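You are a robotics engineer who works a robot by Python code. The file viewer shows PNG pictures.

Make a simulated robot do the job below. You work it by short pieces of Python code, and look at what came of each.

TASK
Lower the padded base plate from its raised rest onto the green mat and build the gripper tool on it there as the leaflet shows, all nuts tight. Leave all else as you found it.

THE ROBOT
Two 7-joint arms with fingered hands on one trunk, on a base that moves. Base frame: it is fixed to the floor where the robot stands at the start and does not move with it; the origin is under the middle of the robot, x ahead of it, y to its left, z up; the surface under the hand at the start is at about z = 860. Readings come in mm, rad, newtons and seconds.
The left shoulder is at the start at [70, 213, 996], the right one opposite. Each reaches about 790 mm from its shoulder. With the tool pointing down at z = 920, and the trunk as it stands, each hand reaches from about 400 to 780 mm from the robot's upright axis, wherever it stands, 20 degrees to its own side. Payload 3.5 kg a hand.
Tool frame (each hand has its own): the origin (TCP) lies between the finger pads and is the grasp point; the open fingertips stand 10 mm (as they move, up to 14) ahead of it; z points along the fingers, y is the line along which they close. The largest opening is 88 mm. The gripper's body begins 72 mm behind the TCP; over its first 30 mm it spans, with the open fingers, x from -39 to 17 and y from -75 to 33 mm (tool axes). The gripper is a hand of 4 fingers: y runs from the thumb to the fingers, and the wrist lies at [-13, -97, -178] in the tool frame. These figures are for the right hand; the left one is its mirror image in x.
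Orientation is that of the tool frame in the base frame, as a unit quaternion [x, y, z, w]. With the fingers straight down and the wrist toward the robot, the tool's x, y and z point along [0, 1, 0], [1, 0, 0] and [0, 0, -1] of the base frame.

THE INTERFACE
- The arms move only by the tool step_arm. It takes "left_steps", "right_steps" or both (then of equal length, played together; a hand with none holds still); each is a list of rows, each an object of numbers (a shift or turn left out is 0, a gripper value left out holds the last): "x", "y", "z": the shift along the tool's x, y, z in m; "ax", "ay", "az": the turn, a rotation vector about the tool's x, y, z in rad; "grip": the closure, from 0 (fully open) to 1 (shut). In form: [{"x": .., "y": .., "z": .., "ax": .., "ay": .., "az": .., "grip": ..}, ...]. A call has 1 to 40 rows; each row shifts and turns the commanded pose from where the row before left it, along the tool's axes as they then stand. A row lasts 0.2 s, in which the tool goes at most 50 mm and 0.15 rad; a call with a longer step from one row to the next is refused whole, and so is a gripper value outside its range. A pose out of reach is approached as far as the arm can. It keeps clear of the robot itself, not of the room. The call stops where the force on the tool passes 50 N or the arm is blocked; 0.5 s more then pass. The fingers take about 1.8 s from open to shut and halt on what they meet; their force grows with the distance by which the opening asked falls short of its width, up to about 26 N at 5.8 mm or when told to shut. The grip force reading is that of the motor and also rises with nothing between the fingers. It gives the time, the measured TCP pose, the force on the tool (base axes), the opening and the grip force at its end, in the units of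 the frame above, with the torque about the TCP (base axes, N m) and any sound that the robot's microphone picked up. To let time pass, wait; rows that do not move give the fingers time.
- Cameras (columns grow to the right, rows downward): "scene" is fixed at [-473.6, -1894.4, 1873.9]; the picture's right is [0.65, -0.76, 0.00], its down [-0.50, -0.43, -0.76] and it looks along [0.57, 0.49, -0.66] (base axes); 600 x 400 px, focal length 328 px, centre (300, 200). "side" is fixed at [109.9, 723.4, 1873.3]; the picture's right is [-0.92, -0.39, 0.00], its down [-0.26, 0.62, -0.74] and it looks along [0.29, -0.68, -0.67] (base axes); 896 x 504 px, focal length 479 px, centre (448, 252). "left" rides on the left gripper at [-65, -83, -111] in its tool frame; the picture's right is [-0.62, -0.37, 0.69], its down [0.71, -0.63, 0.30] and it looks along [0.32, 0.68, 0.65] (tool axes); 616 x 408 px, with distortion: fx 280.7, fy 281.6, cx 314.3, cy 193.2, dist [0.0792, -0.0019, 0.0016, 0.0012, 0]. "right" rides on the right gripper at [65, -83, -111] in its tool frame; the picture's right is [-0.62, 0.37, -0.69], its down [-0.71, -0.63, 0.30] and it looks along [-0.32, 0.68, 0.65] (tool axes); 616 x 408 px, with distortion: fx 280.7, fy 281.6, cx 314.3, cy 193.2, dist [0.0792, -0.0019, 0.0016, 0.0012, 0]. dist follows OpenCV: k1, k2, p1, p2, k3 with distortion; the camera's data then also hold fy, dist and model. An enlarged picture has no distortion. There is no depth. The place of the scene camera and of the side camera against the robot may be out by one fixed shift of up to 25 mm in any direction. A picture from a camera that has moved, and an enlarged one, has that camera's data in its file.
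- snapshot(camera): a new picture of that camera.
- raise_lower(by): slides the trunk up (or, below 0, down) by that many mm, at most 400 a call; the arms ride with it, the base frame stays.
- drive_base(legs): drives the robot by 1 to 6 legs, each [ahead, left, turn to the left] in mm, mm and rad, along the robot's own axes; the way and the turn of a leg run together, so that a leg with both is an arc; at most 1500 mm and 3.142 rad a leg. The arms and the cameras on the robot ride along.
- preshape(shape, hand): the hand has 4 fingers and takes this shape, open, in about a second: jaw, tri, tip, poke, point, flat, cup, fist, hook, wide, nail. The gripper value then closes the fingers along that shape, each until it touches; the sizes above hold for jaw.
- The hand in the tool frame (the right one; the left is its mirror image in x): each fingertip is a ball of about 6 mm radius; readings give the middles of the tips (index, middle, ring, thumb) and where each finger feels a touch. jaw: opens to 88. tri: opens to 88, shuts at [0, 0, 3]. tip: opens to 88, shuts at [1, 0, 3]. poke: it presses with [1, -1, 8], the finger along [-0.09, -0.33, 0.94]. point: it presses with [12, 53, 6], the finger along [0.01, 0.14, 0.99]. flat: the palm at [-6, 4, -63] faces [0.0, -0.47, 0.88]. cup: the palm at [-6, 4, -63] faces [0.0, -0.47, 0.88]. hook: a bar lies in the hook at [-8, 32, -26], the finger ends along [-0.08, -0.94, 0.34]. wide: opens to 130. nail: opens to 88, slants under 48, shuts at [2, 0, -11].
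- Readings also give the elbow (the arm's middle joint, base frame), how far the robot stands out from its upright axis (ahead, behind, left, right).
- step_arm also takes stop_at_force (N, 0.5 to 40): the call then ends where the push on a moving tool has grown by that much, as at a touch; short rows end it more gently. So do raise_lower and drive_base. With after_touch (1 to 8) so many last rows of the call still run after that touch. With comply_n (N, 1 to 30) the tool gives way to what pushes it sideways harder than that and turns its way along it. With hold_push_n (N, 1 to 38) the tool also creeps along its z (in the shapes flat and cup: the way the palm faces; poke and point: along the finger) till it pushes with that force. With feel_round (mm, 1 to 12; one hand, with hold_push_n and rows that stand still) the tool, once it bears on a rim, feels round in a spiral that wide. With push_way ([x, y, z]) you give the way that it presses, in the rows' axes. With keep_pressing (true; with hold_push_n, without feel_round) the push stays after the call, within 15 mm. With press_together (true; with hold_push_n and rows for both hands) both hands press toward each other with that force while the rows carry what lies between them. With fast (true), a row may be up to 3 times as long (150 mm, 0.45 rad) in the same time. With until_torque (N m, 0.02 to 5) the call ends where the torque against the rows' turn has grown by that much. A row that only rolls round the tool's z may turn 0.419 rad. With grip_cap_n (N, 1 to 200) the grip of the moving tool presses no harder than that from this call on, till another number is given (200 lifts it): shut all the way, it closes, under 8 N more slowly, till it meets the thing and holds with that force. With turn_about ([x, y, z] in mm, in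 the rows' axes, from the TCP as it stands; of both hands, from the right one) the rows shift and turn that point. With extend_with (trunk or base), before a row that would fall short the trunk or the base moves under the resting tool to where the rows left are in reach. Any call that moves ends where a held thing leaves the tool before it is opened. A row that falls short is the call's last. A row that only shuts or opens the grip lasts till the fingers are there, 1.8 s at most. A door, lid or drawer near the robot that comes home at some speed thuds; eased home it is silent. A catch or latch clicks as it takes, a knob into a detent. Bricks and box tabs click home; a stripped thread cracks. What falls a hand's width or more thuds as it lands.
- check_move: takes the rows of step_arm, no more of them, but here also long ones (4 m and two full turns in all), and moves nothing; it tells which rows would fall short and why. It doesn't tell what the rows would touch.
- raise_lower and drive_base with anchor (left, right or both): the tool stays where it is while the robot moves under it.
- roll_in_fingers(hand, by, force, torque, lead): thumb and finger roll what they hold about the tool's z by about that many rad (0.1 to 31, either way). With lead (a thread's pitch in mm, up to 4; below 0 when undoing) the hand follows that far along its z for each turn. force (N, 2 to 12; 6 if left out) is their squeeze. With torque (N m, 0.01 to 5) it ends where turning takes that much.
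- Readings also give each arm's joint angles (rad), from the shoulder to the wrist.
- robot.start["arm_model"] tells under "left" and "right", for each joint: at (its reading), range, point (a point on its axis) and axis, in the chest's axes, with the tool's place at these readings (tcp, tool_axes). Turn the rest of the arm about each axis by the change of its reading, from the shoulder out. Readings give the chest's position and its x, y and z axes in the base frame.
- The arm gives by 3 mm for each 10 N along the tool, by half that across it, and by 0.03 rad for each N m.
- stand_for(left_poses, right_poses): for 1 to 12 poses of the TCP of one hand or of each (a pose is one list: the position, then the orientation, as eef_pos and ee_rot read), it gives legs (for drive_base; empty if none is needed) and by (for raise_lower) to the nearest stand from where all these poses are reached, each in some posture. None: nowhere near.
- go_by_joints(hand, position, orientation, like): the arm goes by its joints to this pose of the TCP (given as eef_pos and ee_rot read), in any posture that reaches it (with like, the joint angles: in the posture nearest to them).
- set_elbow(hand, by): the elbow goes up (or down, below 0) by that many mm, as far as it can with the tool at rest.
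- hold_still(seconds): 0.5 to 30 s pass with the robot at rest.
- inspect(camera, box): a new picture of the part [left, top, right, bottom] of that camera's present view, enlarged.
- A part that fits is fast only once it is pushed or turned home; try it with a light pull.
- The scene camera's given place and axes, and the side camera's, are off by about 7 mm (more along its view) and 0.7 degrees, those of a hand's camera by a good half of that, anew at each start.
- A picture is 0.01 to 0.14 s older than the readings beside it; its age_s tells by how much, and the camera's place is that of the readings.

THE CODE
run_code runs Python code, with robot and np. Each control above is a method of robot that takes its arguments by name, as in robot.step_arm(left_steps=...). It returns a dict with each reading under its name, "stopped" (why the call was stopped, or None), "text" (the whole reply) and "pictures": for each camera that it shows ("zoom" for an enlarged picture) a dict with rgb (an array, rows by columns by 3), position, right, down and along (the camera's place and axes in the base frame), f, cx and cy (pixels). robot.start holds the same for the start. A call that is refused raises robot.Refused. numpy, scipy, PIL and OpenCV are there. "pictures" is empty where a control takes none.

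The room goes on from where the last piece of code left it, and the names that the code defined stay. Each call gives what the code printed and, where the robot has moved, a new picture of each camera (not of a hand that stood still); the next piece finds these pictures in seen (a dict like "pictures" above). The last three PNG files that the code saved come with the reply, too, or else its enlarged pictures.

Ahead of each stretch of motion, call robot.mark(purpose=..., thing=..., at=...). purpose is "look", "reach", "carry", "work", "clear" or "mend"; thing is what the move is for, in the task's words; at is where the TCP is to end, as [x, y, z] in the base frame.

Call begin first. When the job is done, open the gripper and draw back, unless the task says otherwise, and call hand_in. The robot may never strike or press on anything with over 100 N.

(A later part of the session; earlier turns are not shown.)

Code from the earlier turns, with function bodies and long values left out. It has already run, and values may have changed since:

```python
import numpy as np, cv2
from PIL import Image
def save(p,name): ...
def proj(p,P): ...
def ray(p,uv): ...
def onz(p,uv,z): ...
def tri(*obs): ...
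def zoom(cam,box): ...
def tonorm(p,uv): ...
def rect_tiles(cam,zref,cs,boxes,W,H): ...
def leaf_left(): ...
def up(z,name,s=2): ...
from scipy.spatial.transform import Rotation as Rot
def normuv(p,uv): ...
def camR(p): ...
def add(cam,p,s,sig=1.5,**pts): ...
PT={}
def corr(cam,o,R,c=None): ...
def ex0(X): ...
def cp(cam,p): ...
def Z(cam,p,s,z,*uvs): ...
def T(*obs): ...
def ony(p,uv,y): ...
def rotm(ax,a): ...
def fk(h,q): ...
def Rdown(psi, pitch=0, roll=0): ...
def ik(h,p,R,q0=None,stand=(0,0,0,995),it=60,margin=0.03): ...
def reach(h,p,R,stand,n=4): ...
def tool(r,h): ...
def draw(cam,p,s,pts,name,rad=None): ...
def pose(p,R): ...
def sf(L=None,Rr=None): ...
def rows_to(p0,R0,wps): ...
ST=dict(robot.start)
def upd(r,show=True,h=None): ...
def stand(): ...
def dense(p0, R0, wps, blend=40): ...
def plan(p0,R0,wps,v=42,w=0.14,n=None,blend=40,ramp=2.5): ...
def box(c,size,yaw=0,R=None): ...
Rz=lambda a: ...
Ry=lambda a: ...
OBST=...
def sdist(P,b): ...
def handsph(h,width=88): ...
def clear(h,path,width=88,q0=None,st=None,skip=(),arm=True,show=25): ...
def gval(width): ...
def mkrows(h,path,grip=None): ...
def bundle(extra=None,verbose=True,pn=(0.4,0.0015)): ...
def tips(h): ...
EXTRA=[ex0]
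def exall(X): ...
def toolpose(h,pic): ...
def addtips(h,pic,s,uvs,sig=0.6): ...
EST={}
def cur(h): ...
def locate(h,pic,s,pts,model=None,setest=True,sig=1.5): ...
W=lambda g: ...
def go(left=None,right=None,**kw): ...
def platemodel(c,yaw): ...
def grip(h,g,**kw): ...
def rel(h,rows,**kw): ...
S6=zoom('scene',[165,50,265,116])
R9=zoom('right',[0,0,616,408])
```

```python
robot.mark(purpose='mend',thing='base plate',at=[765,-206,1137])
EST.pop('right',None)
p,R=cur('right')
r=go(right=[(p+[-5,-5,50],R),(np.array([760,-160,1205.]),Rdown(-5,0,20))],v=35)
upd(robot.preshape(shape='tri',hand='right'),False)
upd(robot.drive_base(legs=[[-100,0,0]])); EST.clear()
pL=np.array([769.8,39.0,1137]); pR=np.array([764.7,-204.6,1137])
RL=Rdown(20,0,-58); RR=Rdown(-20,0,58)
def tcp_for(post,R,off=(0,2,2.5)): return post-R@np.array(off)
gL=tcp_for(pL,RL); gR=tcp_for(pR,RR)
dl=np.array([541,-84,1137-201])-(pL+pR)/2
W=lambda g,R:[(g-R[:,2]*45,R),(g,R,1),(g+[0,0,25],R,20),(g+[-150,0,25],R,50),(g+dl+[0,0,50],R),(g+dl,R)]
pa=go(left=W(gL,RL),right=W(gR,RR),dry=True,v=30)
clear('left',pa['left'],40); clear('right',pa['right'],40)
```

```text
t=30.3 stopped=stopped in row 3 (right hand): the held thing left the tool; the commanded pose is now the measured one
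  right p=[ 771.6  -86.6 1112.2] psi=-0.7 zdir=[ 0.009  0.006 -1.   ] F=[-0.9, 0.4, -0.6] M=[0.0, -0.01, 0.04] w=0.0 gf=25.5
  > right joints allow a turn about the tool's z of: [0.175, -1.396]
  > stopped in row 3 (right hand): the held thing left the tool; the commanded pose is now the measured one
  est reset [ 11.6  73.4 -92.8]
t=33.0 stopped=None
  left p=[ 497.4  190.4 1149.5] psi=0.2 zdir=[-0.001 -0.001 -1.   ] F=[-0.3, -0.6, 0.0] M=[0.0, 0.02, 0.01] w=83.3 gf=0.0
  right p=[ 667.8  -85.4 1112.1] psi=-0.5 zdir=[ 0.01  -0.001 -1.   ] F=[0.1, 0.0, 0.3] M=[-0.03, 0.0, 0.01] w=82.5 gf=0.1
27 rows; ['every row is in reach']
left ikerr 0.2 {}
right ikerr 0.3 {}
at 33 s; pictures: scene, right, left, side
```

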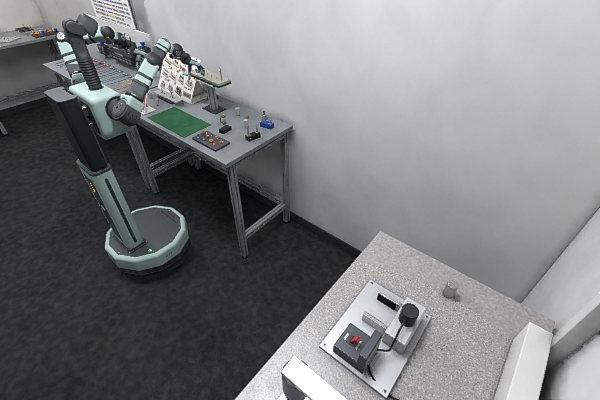

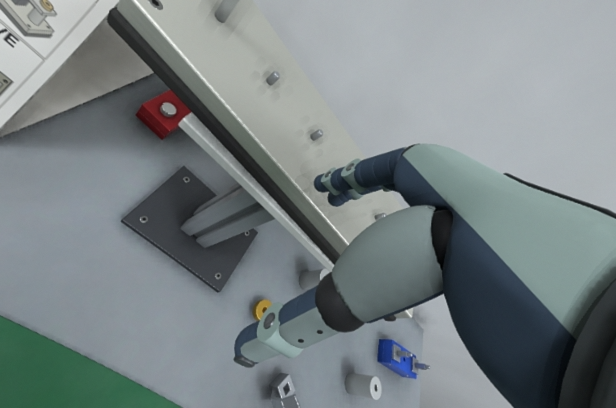

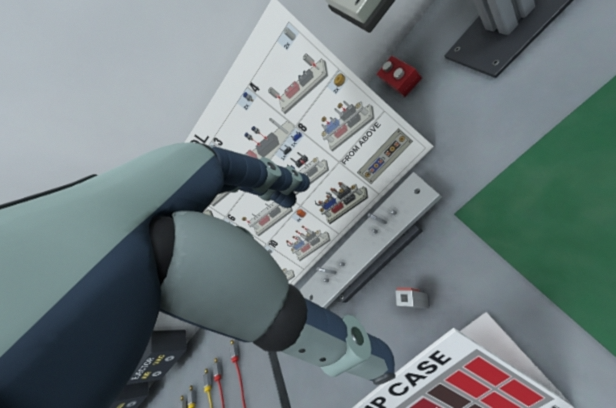

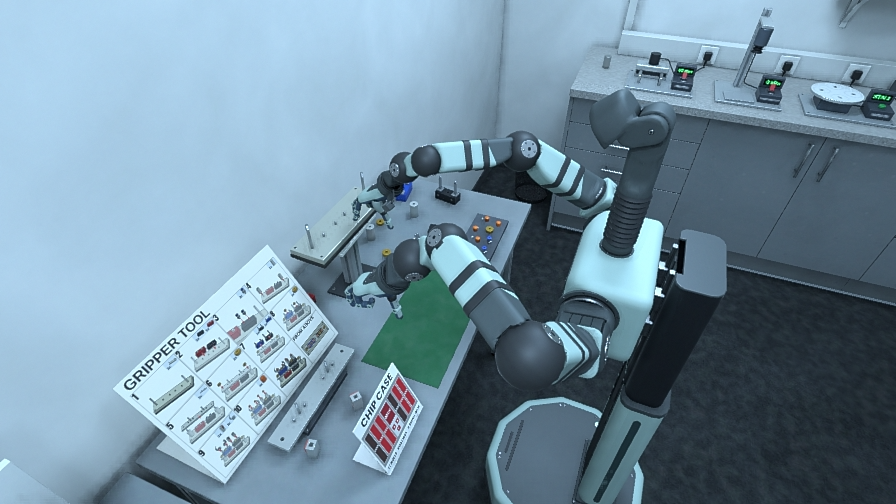

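```python
_go2=go
def go(left=None,right=None,allow=False,**kw):
    r=_go2(left=left,right=right,**kw)
    if not kw.get('dry') and r['stopped'] and not allow: raise RuntimeError('stopped: '+str(r['stopped']))
    return r
OBST['plate']=box((767.5,-83,1075.5),(102,300,27),-1.2); OBST['pL']=box((769.8,39,1125),(8,8,74)); OBST['pR']=box((764.7,-204.6,1125),(8,8,74))
WL=[(np.array([690,110,1175.]),Rdown(15,0,-45)),(gL-RL[:,2]*32,RL)]
WR=[(np.array([690,-250,1170.]),Rdown(-15,0,45)),(gR-RR[:,2]*32,RR)]
pa=go(left=WL,right=WR,dry=True,v=40)
clear('left',pa['left'],50); clear('right',pa['right'],50)
r=go(left=WL,right=WR,v=40,gl=gval(44),gr=gval(44))
R9=zoom('right',[130,100,450,340]); up(R9,'a.png')
L9=zoom('left',[170,100,490,340]); up(L9,'b.png')
```

```text
10 rows; ['every row is in reach']
left ikerr 0.2 {}
right ikerr 0.1 {'plate': (22, 'tip', 0)}
t=36.1 stopped=None
  left p=[ 756.    65.8 1156.4] psi=19.9 zdir=[ 0.288 -0.798 -0.529] F=[0.5, 0.3, -0.8] M=[0.01, 0.02, -0.01] w=43.6 gf=0.0
  right p=[ 754.  -230.1 1154.3] psi=-20.1 zdir=[ 0.291  0.796 -0.53 ] F=[0.3, -0.8, 0.0] M=[-0.02, 0.0, -0.02] w=43.4 gf=0.1
  > left joints allow a turn about the tool's z of: [1.222, -0.873]
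  > right joints allow a turn about the tool's z of: [0.698, -1.396]
at 36 s; pictures: scene, right, left, side, a.png, b.png
```

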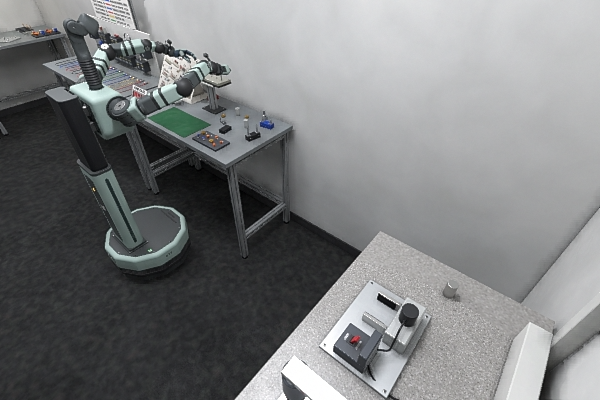

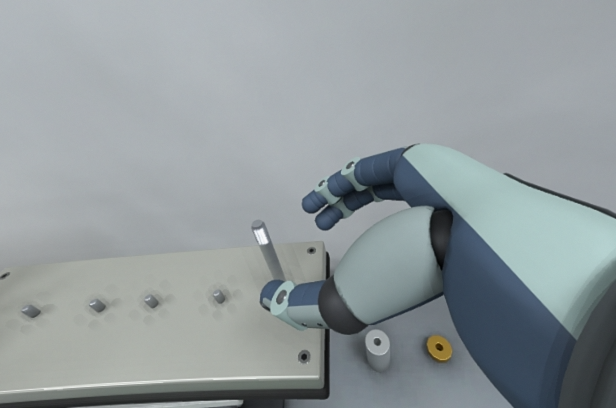

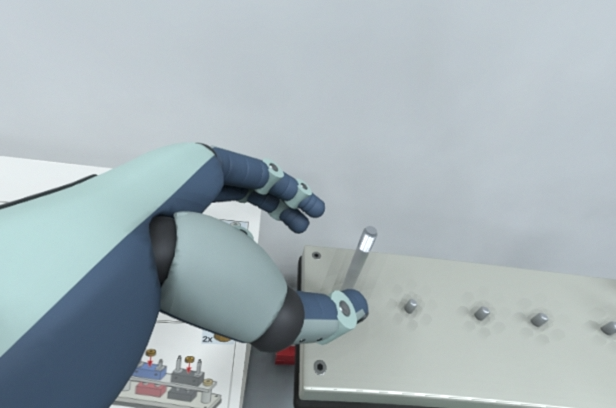

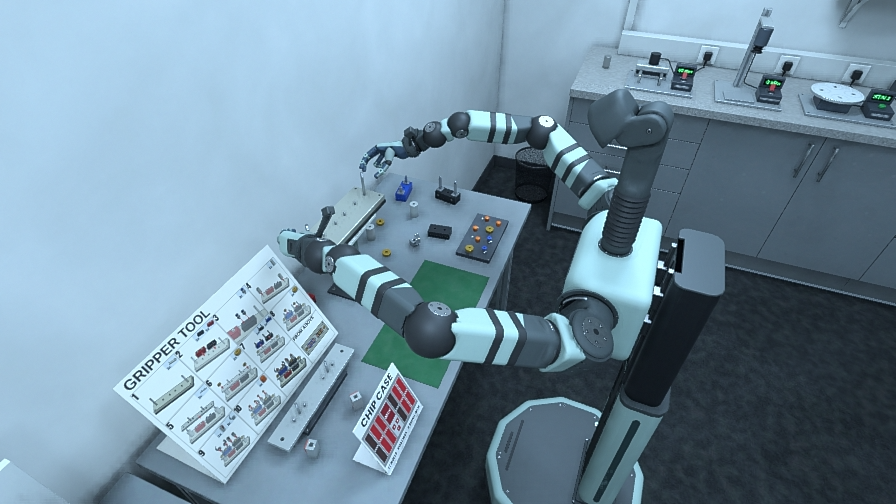

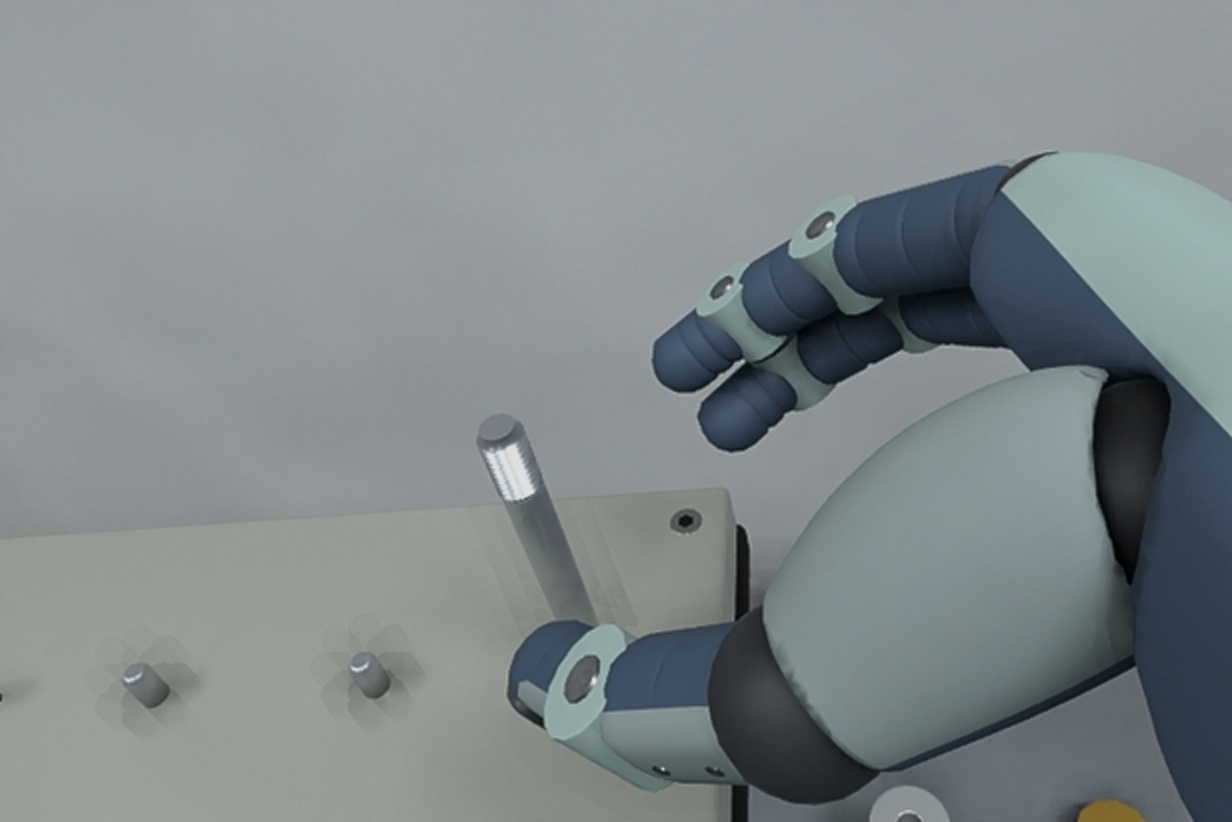

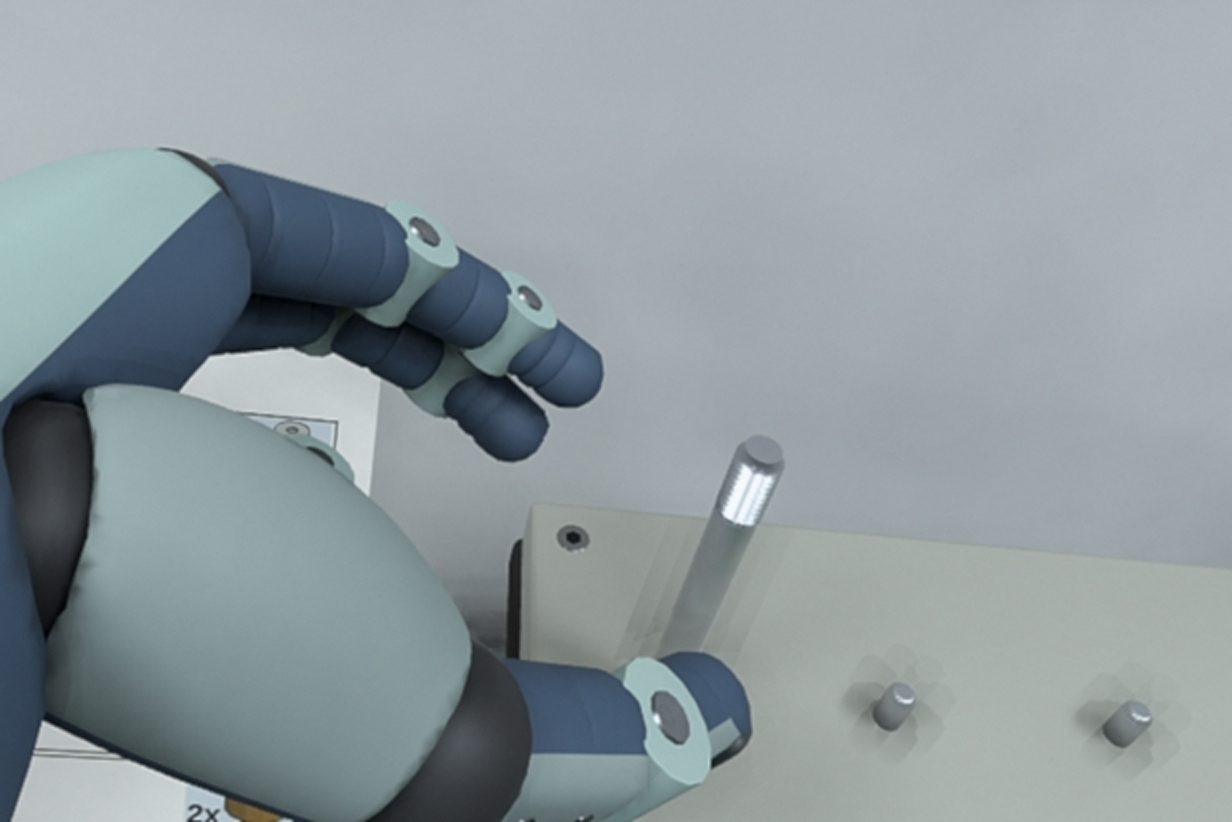

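```python
R9f=seen['right']; L9f=seen['left']
add('right',R9,2,sig=2,postR2=(497,426),d42=(362,660),d32=(135,671),p_BR2=(686,521))
add('left',L9,2,sig=2,postL2=(762,448),d12=(903,691),d22=(1140,709),p_BL2=(573,537))
add('right',R9f,1,sig=1,p_FR2=(304,356),s1=(376.5,342),n2=(439,347),d22=(93,302),d12=(26,307))
add('left',L9f,1,sig=1,p_FL2=(320,366.5),d32=(545,316),d42=(615,324))
add('scene',S6,2,postR2=(661,229),p_FL2=(325,267),p_BL2=(445,229),p_FR2=(641,400),p_BR2=(761,357),d12=(454,261),d22=(512,286),d42=(621,329))
addtips('right',R9,2,{0:(684,360),1:(731,420)}); addtips('left',L9,2,{0:(572,375),1:(513,428)})
def ex1(X):
    e=[]
    for a in ('postL','postR','d1','d2','d3','d4','p_FL','p_FR','p_BL','p_BR'): e.append((X[a][2]-X[a+'2'][2])/0.2)
    for a,b in(('postL','postR'),('d1','d4'),('p_FL','p_BR'),('p_BL','p_FR'),('p_FL','p_BL'),('p_FR','p_BR')):
        e.append((np.linalg.norm(X[a]-X[b])-np.linalg.norm(X[a+'2']-X[b+'2']))/0.2)
    e.append((X['postL'][2]-X['postR'][2])/0.2)
    return e
EXTRA.append(ex1)
names=bundle(exall,2,pn=(0.7,0.0015))
for n in ['postL2','postR2','d12','d22','d32','d42','p_FL2','p_BR2','m_BL','m_BR','s1']: print(n,PT[n].round(1))
locate('right',R9,2,dict(postR2=(497,426),d42=(362,660),d32=(135,671),p_BR2=(686,521)))
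locate('left',L9,2,dict(postL2=(762,448),d12=(903,691),d22=(1140,709),p_BL2=(573,537)));
```

```text
Traceback (most recent call last):
  File "code18", line 33, in bundle
    s=least_squares(res,x0,x_scale=np.r_[np.tile([1,1,1,.002,.002,.002],4+nv),np.ones(3*len(names))],loss='soft_l1',f_scale=2,max_nfev=40)
  File "code18", line 30, in res
    e=extra(dict(zip(names,X))) if extra else []
      ~~~~~^^^^^^^^^^^^^^^^^^^^
  File "code21", line 12, in exall
    for f in EXTRA: e+=list(f(X))
                            ~^^^
  File "code37", line 11, in ex1
    for a in ('postL','postR','d1','d2','d3','d4','p_FL','p_FR','p_BL','p_BR'): e.append((X[a][2]-X[a+'2'][2])/0.2)
                                                                                                  ~^^^^^^^
KeyError: 'postL2'
at 36 s; pictures: none, as the robot has not moved
```

```python
add('left',L9,2,sig=2,postL2=(762,448)); PT['postL2']=np.array([769.8,39,1162.])
names=bundle(exall,2,pn=(0.7,0.0015))
for n in ['postL2','postR2','d12','d22','d32','d42','p_FL2','p_BR2','m_BL','m_BR','s1']: print(n,PT[n].round(1))
locate('right',R9,2,dict(postR2=(497,426),d42=(362,660),d32=(135,671),p_BR2=(686,521)))
locate('left',L9,2,dict(postL2=(762,448),d12=(903,691),d22=(1140,709),p_BL2=(573,537)));
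```

```text
rms 0.362191384272644
scene [ 5.3 -6.2 13.1] [-0.03  0.5  -0.23]
side [-2.2 -9.1 11. ] [-0.12 -0.29  0.06]
left [ 0.5 -2.1 11. ] [-0.01  0.33 -0.28]
right [ 0.1 -0.3  2.8] [-0.03  0.04 -0.11]
left [ 458.   85. 1329.] [ 0.  -0.1  0.1] [-0.01 -0.   -0.  ]
left [ 596.  -16. 1328.] [-0.6  0.2  0.3] [-0.02  0.01 -0.02]
left [ 658.   93. 1270.] [ 0.1 -0.7  0. ] [ 0.05  0.01 -0.03]
left [ 666.  -26. 1297.] [ 0.5  0.5 -0.1] [-0.02  0.01  0.03]
right [ 411. -202. 1409.] [ 0.1 -0.8 -0.5] [ 0.07 -0.    0.  ]
right [ 548. -300. 1410.] [0.7 0.1 1.2] [-0.03  0.05  0.06]
right [ 656. -256. 1270.] [0.1 0.1 0. ] [-0.   -0.01 -0.07]
right [ 669. -138. 1298.] [-0.2  0.1  0.3] [ 0.   -0.    0.01]
right [ 672. -139. 1298.] [-0.7  0.3 -0.7] [-0.03 -0.03 -0.02]
postL2 [ 770.8   39.3 1162.2]
postR2 [ 768.  -203.7 1162.2]
d12 [ 770.7   -9.9 1097.9]
d22 [ 769.7  -61.8 1097.9]
d32 [ 769.  -103.8 1098.3]
d42 [ 768.6 -155.3 1098.1]
p_FL2 [ 732.4   55.4 1089.1]
p_BR2 [ 806.1 -220.7 1089.1]
m_BL [598.4 153.  861.6]
m_BR [ 609.5 -245.6  861.7]
s1 [ 811.4 -269.2  911.7]
right shift [-0.  -0.1 -0.3] [-0.01 -0.01  0.04] res 0.7 tool [ 754.5 -229.2 1155.4] reading [754.0, -230.1, 1154.3]
left shift [0.5 0.  0.6] [ 0.01 -0.06 -0.01] res 1.0 tool [ 757.4   64.8 1156.4] reading [756.0, 65.8, 1156.4]
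at 36 s; pictures: none, as the robot has not moved
```

```python
pL=np.r_[PT['postL2'][:2],1137]; pR=np.r_[PT['postR2'][:2],1137]
gL=tcp_for(pL,RL,(0,1,2)); gR=tcp_for(pR,RR,(0,1,2))
r=go(left=[(gL,RL)],right=[(gR,RR)],v=16,gl=gval(24),gr=gval(24))
r=upd(robot.step_arm(left_steps=[dict(grip=1)],right_steps=[dict(grip=1)],grip_cap_n=12))
print(ST['left_fingertips'],ST['right_fingertips'])
Ra_=zoom('right',[230,170,410,300]); up(Ra_,'a.png')
La_=zoom('left',[220,170,400,300]); up(La_,'b.png')
```

```text
t=37.4 stopped=None
  left p=[ 769.6   41.9 1137.6] psi=19.9 zdir=[ 0.288 -0.798 -0.529] F=[0.3, -0.4, -1.5] M=[0.02, 0.0, -0.01] w=22.5 gf=0.0
  right p=[ 766.6 -208.1 1137.2] psi=-20.1 zdir=[ 0.291  0.796 -0.53 ] F=[0.3, -0.9, 0.3] M=[0.02, 0.0, 0.0] w=23.2 gf=0.1
  > left joints allow a turn about the tool's z of: [1.222, -0.873]
  > right joints allow a turn about the tool's z of: [0.698, -1.222]
t=39.5 stopped=None
  left p=[ 769.9   41.7 1137.2] psi=20.3 zdir=[ 0.294 -0.792 -0.535] F=[-0.1, -1.6, -0.8] M=[-0.01, 0.04, 0.0] w=1.0 gf=12.1
  right p=[ 766.1 -208.  1137.1] psi=-20.1 zdir=[ 0.29   0.796 -0.531] F=[1.0, 3.1, -0.3] M=[-0.01, 0.02, -0.02] w=0.3 gf=12.1
  > left_mean force: [0.27, -0.24, 0.19]
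  > left_touch: [[-7.8, 3.0, -1.1], [7.2, 2.8, 3.8], -, [-1.0, -5.4, 3.6]]
  > right_mean force: [0.2, 0.5, 0.1]
  > right_touch: [[7.1, 1.4, -0.8], [-6.9, 2.6, 3.9], -, [0.7, -4.5, 1.9]]
  > left joints allow a turn about the tool's z of: [1.222, -0.873]
  > right joints allow a turn about the tool's z of: [0.698, -1.222]
[[-9.1, 3.7, 4.2], [7.8, 4.6, 1.3], [21.2, -6.3, -52.4], [0.5, -9.2, 1.7]] [[8.1, 3.9, 4.2], [-7.3, 7.8, 2.8], [-20.9, -4.4, -52.9], [-0.4, -9.2, 3.3]]
at 39 s; pictures: scene, right, left, side, a.png, b.png
```

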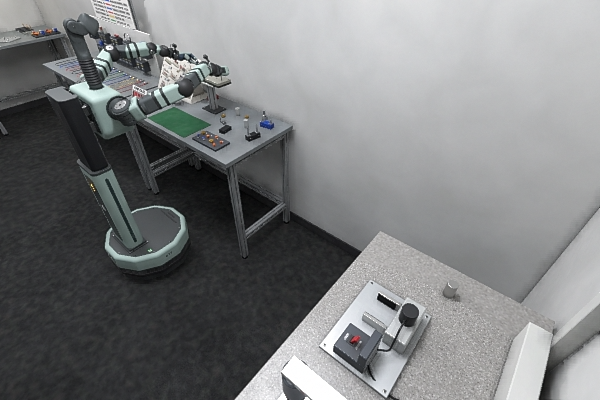

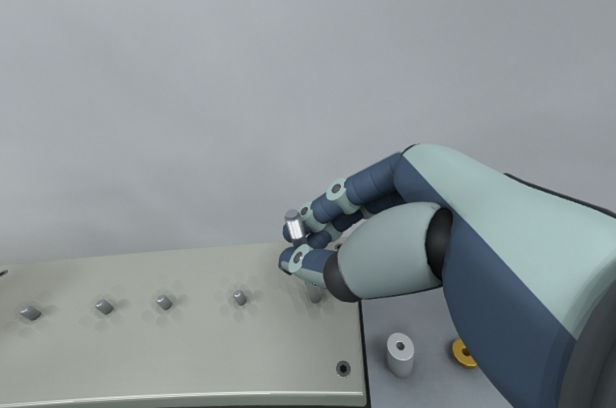

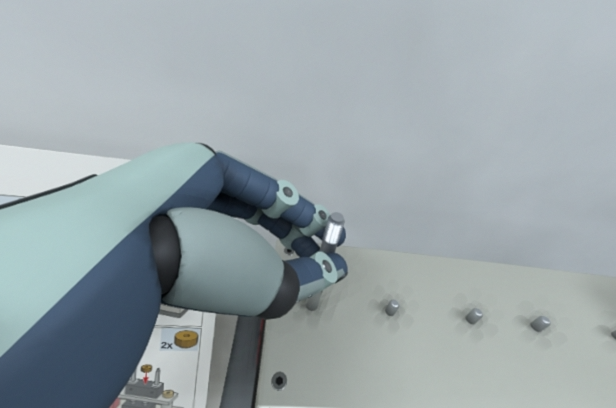

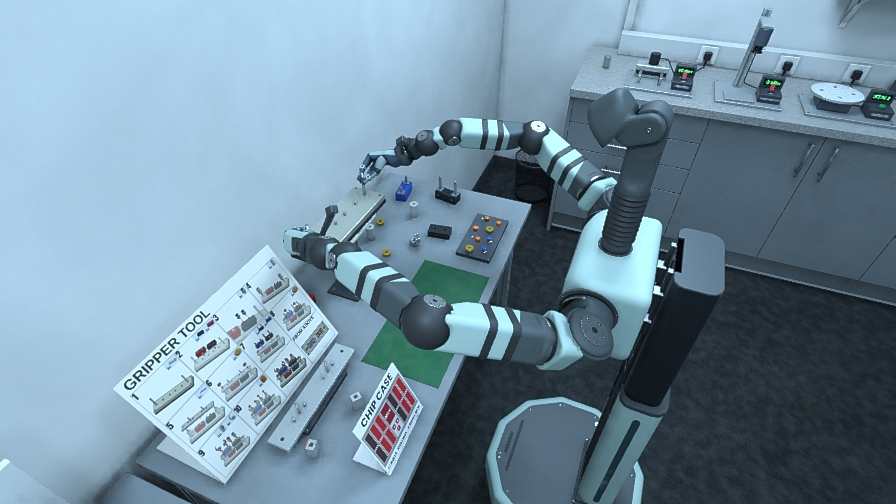

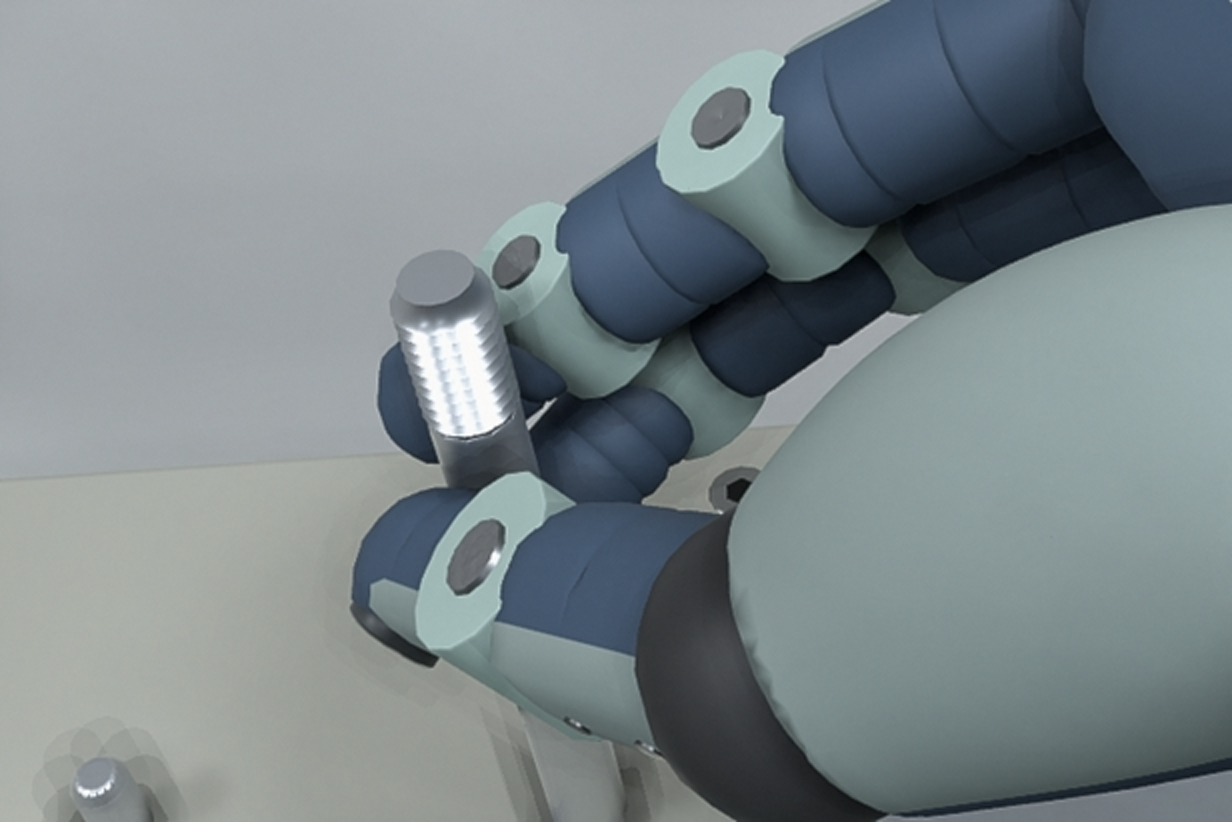

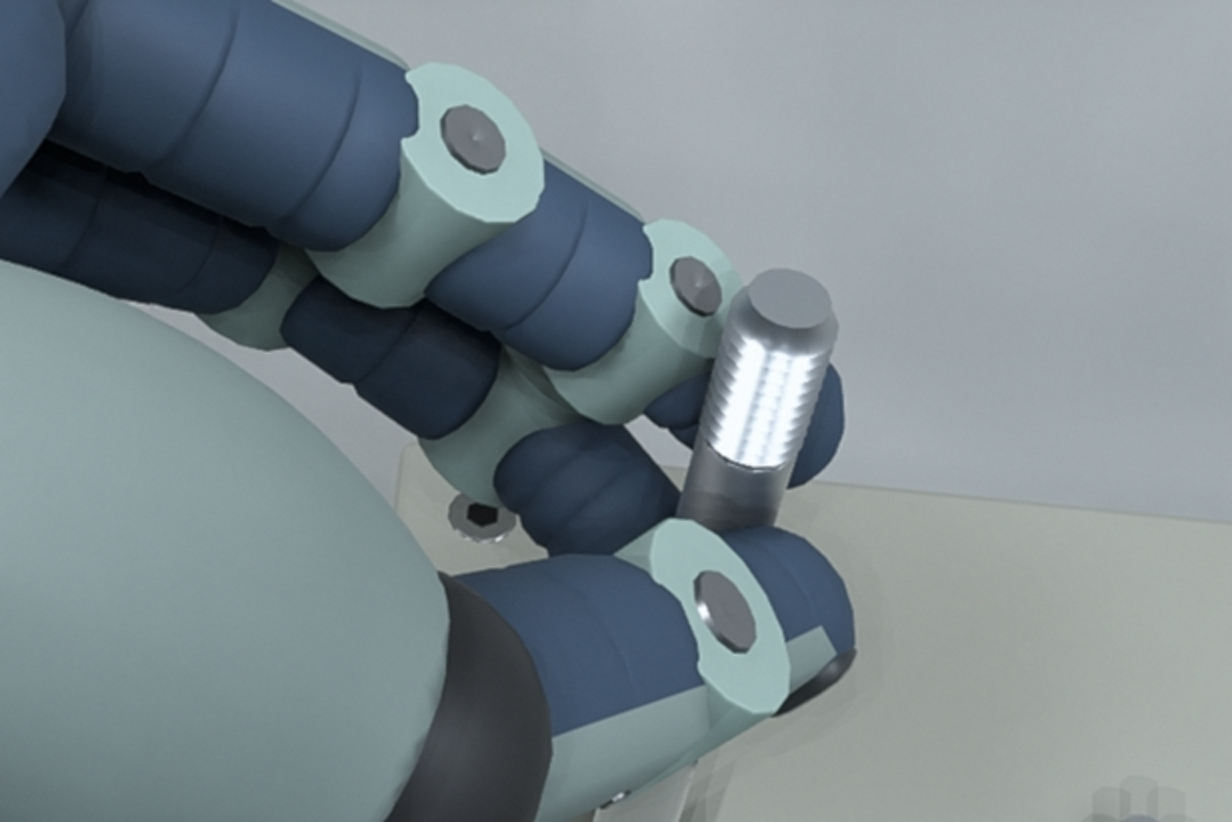

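```python
robot.mark(purpose='carry',thing='base plate',at=[541,38,936])
def both(dvs,still=0,**kw):
    rows={}
    for h in('left','right'):
        p,R=cur(h); rows[h+'_steps']=[dict(zip('xyz',map(float,R.T@np.array(d)/1000))) for d in dvs]+[{}]*still
    r=upd(robot.step_arm(**rows,**kw))
    for h in('left','right'):
        p,R=cur(h); EST[h]=(p+np.sum(dvs,0),R)
        if r['stopped']: EST.pop(h)
    print(ST['left_fingertips'],ST['right_fingertips'])
    return r
r=both([(0,0,0),(0,0,2),(0,0,3),(0,0,4),(0,0,3)],4,grip_cap_n=17)
Ra_=zoom('right',[230,170,410,300]); up(Ra_,'a.png')
La_=zoom('left',[220,170,400,300]); up(La_,'b.png')
S7=zoom('scene',[165,50,265,116]); up(S7,'c.png')
```

```text
t=41.5 stopped=None
  left p=[ 772.2   40.4 1143.9] psi=20.0 zdir=[ 0.286 -0.794 -0.537] F=[-0.1, -5.0, -6.5] M=[0.01, -0.04, 0.0] w=0.6 gf=17.1
  right p=[ 766.7 -205.7 1145.4] psi=-20.0 zdir=[ 0.283  0.795 -0.536] F=[0.4, 5.0, -6.3] M=[-0.05, 0.02, 0.02] w=0.3 gf=17.1
  > left_mean force: [0.0, -4.6, -6.6]
  > left_touch: [[-4.1, 2.8, 0.7], [7.1, 1.5, 5.4], -, [1.4, -4.7, 1.0]]
  > right_mean force: [0.37, 4.61, -6.84]
  > right_touch: [[8.8, 2.4, -3.9], [-5.8, 2.1, 2.5], -, [-0.2, -5.3, -0.3]]
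  > left joints allow a turn about the tool's z of: [1.222, -0.873]
  > right joints allow a turn about the tool's z of: [0.698, -1.222]
[[-5.4, 5.2, 4.1], [7.8, 4.6, 1.3], [21.2, -3.8, -54.9], [1.2, -7.1, 2.6]] [[8.9, 1.1, 2.0], [-5.9, 5.5, 3.0], [-20.9, -2.4, -55.6], [0.3, -8.6, 2.7]]
at 42 s; pictures: scene, right, left, side, a.png, b.png, c.png
```

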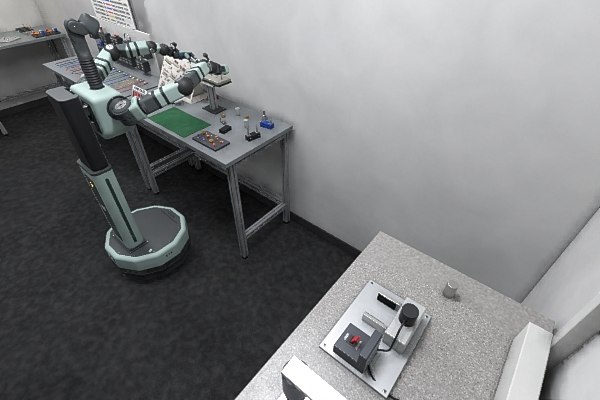

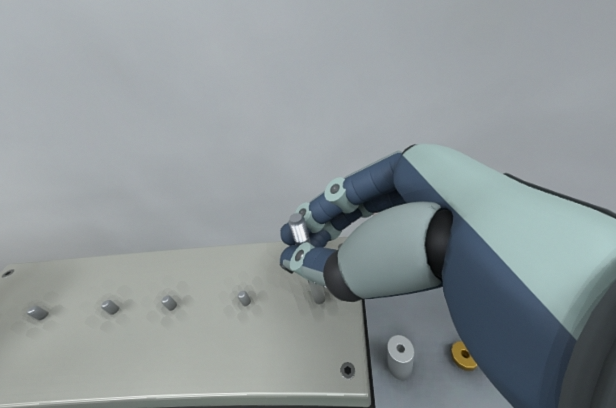

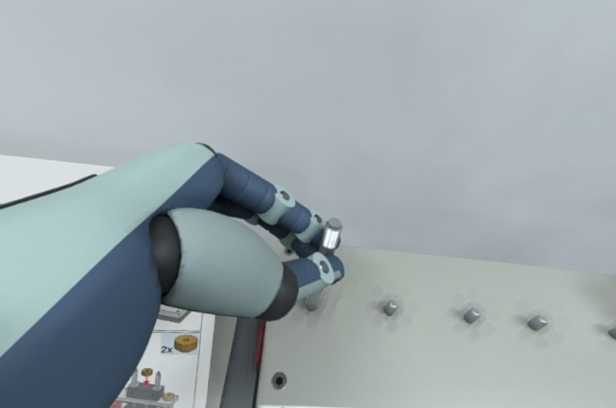

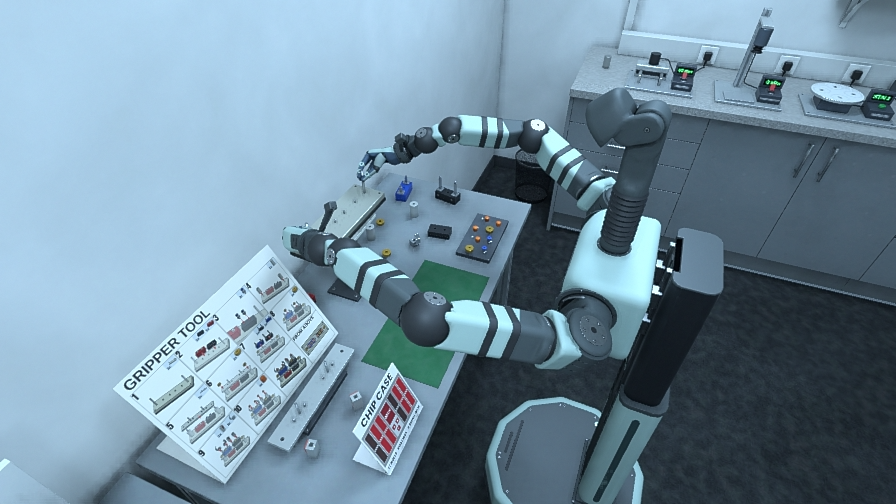

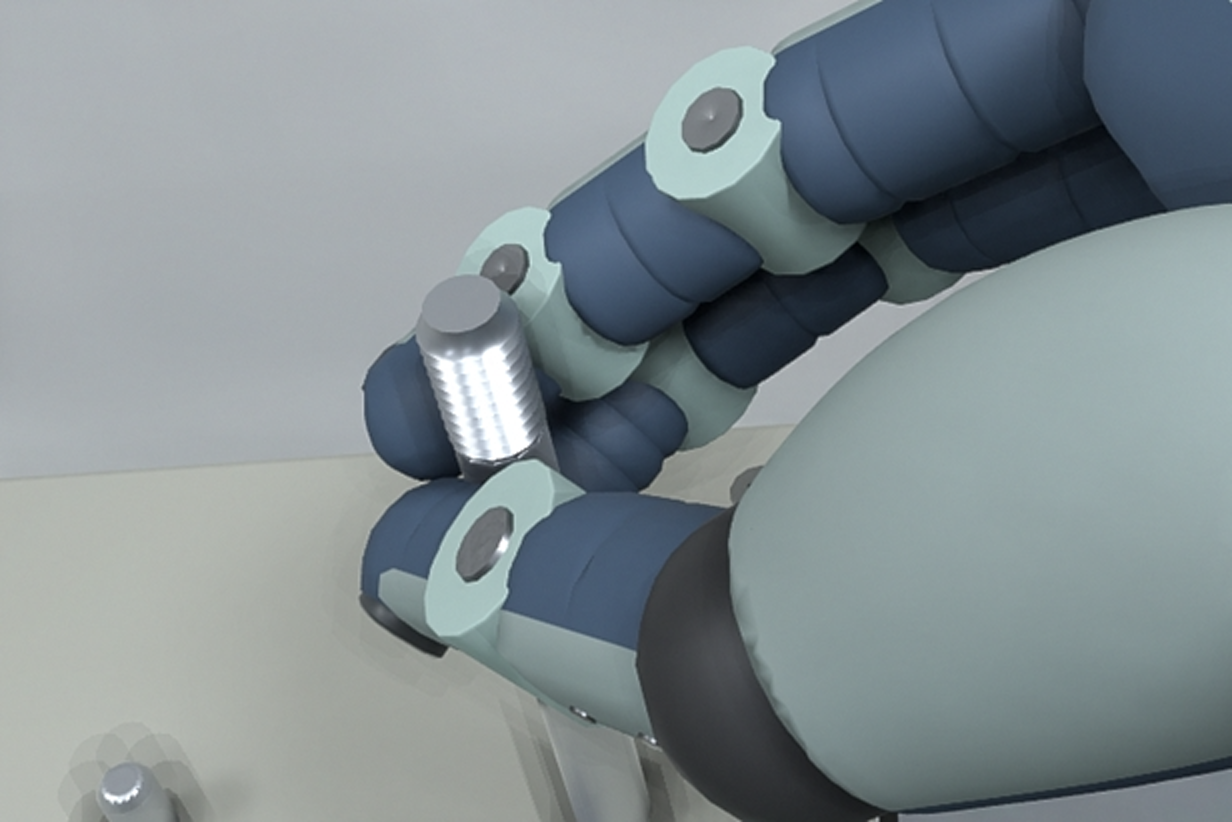

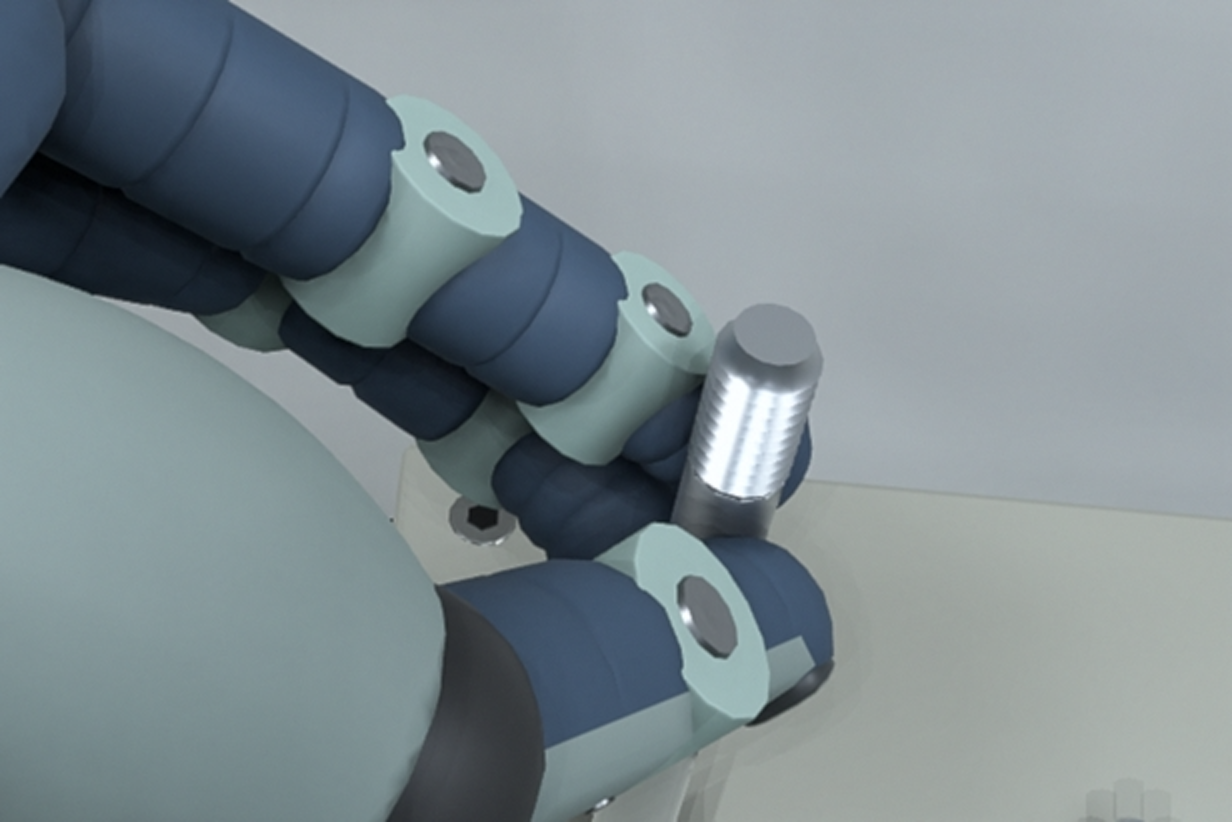

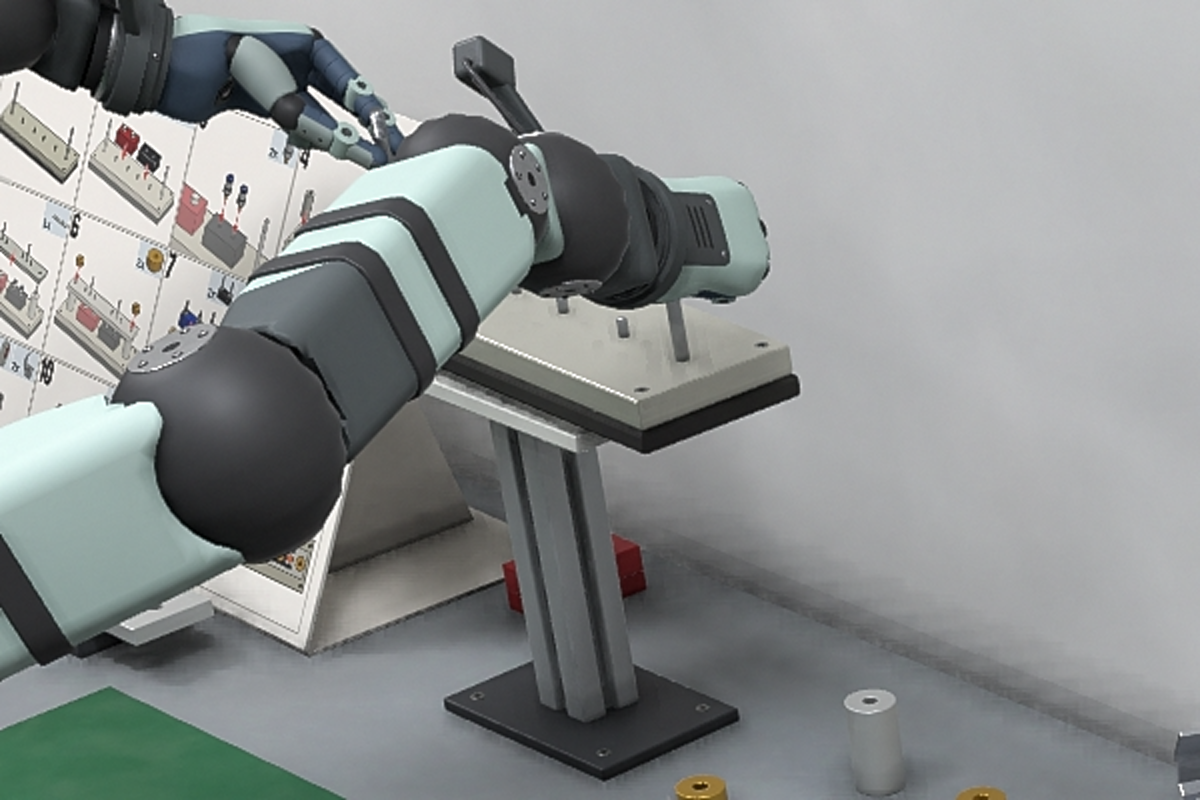

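```python
r=upd(robot.hold_still(seconds=3)); print(ST['left_fingertips'],ST['right_fingertips'])
Rb_=zoom('right',[230,170,410,300]); Lb_=zoom('left',[220,170,400,300])
def shift(a,b,roi):
    x0,y0,x1,y1=[v//2 for v in roi]
    A=cv2.cvtColor(a['rgb'],cv2.COLOR_RGB2GRAY).astype(np.float32);B=cv2.cvtColor(b['rgb'],cv2.COLOR_RGB2GRAY).astype(np.float32)
    m=cv2.matchTemplate(B,A[y0:y1,x0:x1],cv2.TM_CCOEFF_NORMED); _,v,_,l=cv2.minMaxLoc(m); return l[0]-x0,l[1]-y0,round(v,2)
print(shift(Ra_,Rb_,(430,280,530,460)),shift(Ra_,Rb_,(90,750,170,818)),shift(La_,Lb_,(705,310,810,490)),shift(La_,Lb_,(440,490,520,550)))
Image.fromarray(np.vstack([np.hstack([Ra_['rgb'],Rb_['rgb']]),np.hstack([La_['rgb'],Lb_['rgb']])])).save('a.png')
```

```text
t=44.5 stopped=None
  left p=[ 772.3   40.2 1143.7] psi=20.0 zdir=[ 0.285 -0.793 -0.538] F=[-0.3, -4.3, -7.1] M=[0.08, 0.03, -0.01] w=0.2 gf=17.2
  right p=[ 766.8 -205.6 1145.2] psi=-20.0 zdir=[ 0.283  0.795 -0.536] F=[0.8, 4.3, -6.8] M=[-0.03, -0.02, 0.03] w=0.0 gf=16.8
  > left_mean force: [-0.05, -4.92, -6.79]
  > left_touch: [[-3.2, 3.5, 2.2], [6.1, 2.3, 4.0], -, [0.8, -4.7, 2.0]]
  > right_mean force: [-0.03, 4.85, -7.0]
  > right_touch: [[8.3, 1.7, -4.2], [-6.8, 2.9, 3.2], -, [0.6, -4.3, -1.0]]
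[[-5.4, 5.2, 4.1], [6.2, 4.9, 3.7], [21.2, -3.8, -54.9], [1.2, -7.1, 2.6]] [[8.9, 1.1, 2.0], [-6.5, 6.0, 2.6], [-20.9, -2.4, -55.6], [1.6, -7.0, 1.5]]
(5, 0, 0.96) (349, -267, 0.54) (2, -2, 0.97) (1, 5, 0.88)
at 45 s; pictures: scene, side, a.png
```

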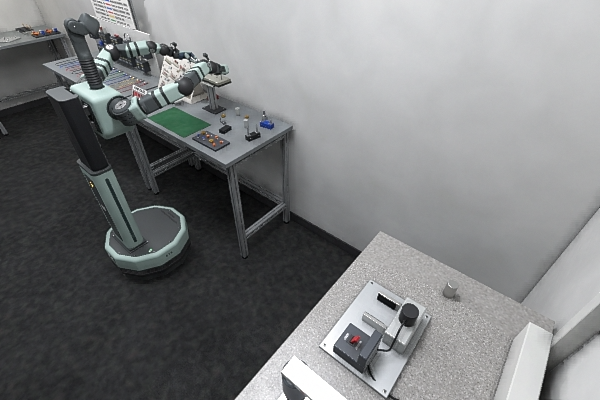

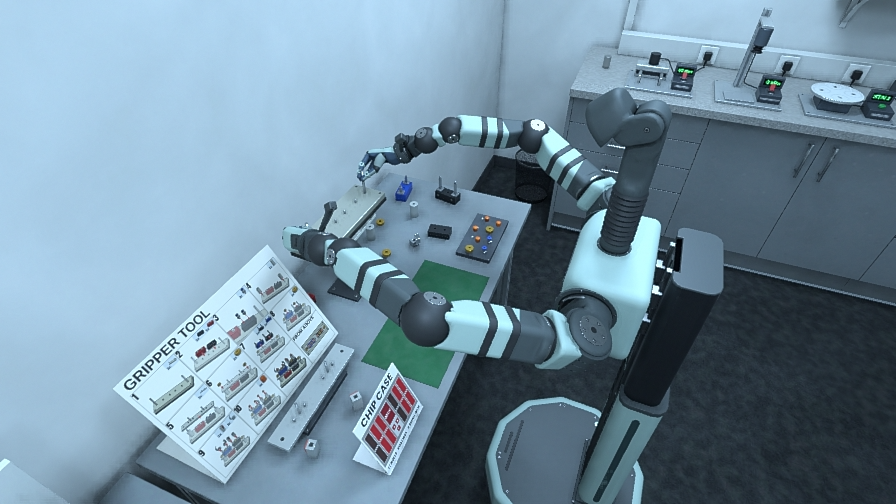

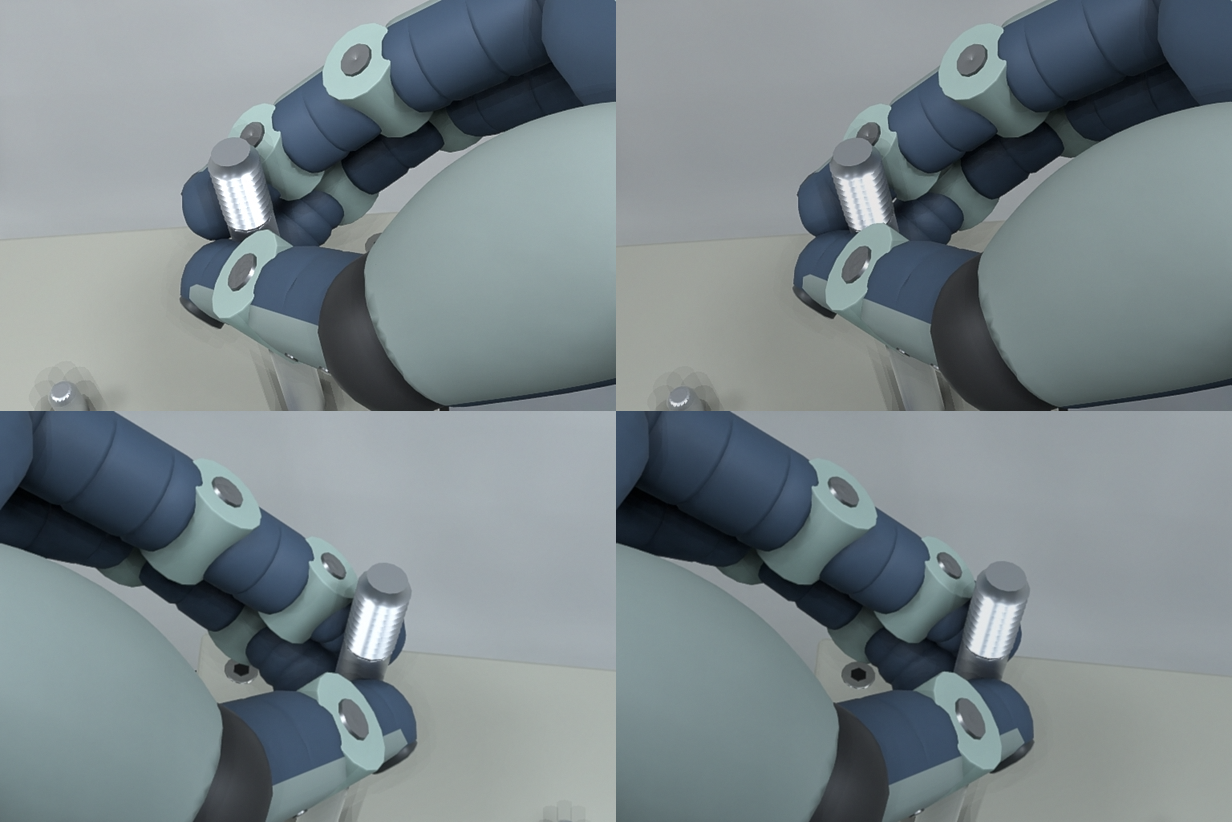

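```python
pl,Rl_=cur('left'); pr,Rr_=cur('right')
r=go(left=[(pl+[-8,-2,10],Rl_)],right=[(pr+[-8,0,10],Rr_)],v=5)
print(ST['left_fingertips'],ST['right_fingertips'])
Rc_=zoom('right',[230,170,410,300]); Lc_=zoom('left',[220,170,400,300])
print(shift(Rb_,Rc_,(430,280,540,440)),shift(Lb_,Lc_,(705,310,810,490)),shift(Lb_,Lc_,(440,495,520,560)))
Image.fromarray(np.vstack([np.hstack([Rb_['rgb'],Rc_['rgb']]),np.hstack([Lb_['rgb'],Lc_['rgb']])])).save('a.png')
```

```text
t=46.0 stopped=None
  left p=[ 762.7   41.1 1158.4] psi=20.3 zdir=[ 0.295 -0.794 -0.531] F=[-0.8, -0.6, -0.6] M=[0.03, 0.01, 0.0] w=0.6 gf=17.1
  right p=[ 757.8 -205.3 1159.9] psi=-20.0 zdir=[ 0.29   0.797 -0.529] F=[1.4, 4.8, 0.9] M=[-0.01, 0.03, 0.05] w=0.0 gf=17.3
  > left joints allow a turn about the tool's z of: [1.222, -0.873]
  > right joints allow a turn about the tool's z of: [0.698, -1.396]
[[-2.8, 1.9, 2.6], [7.9, 2.7, 2.0], [21.2, -3.8, -54.9], [1.6, -2.2, -0.3]] [[4.4, 2.7, 2.8], [-7.8, 3.6, 2.2], [-20.9, -2.4, -55.6], [0.7, 0.4, 0.3]]
(140, 29, 0.54) (49, 69, 0.6) (12, -12, 0.69)
at 46 s; pictures: scene, right, left, side, a.png
```

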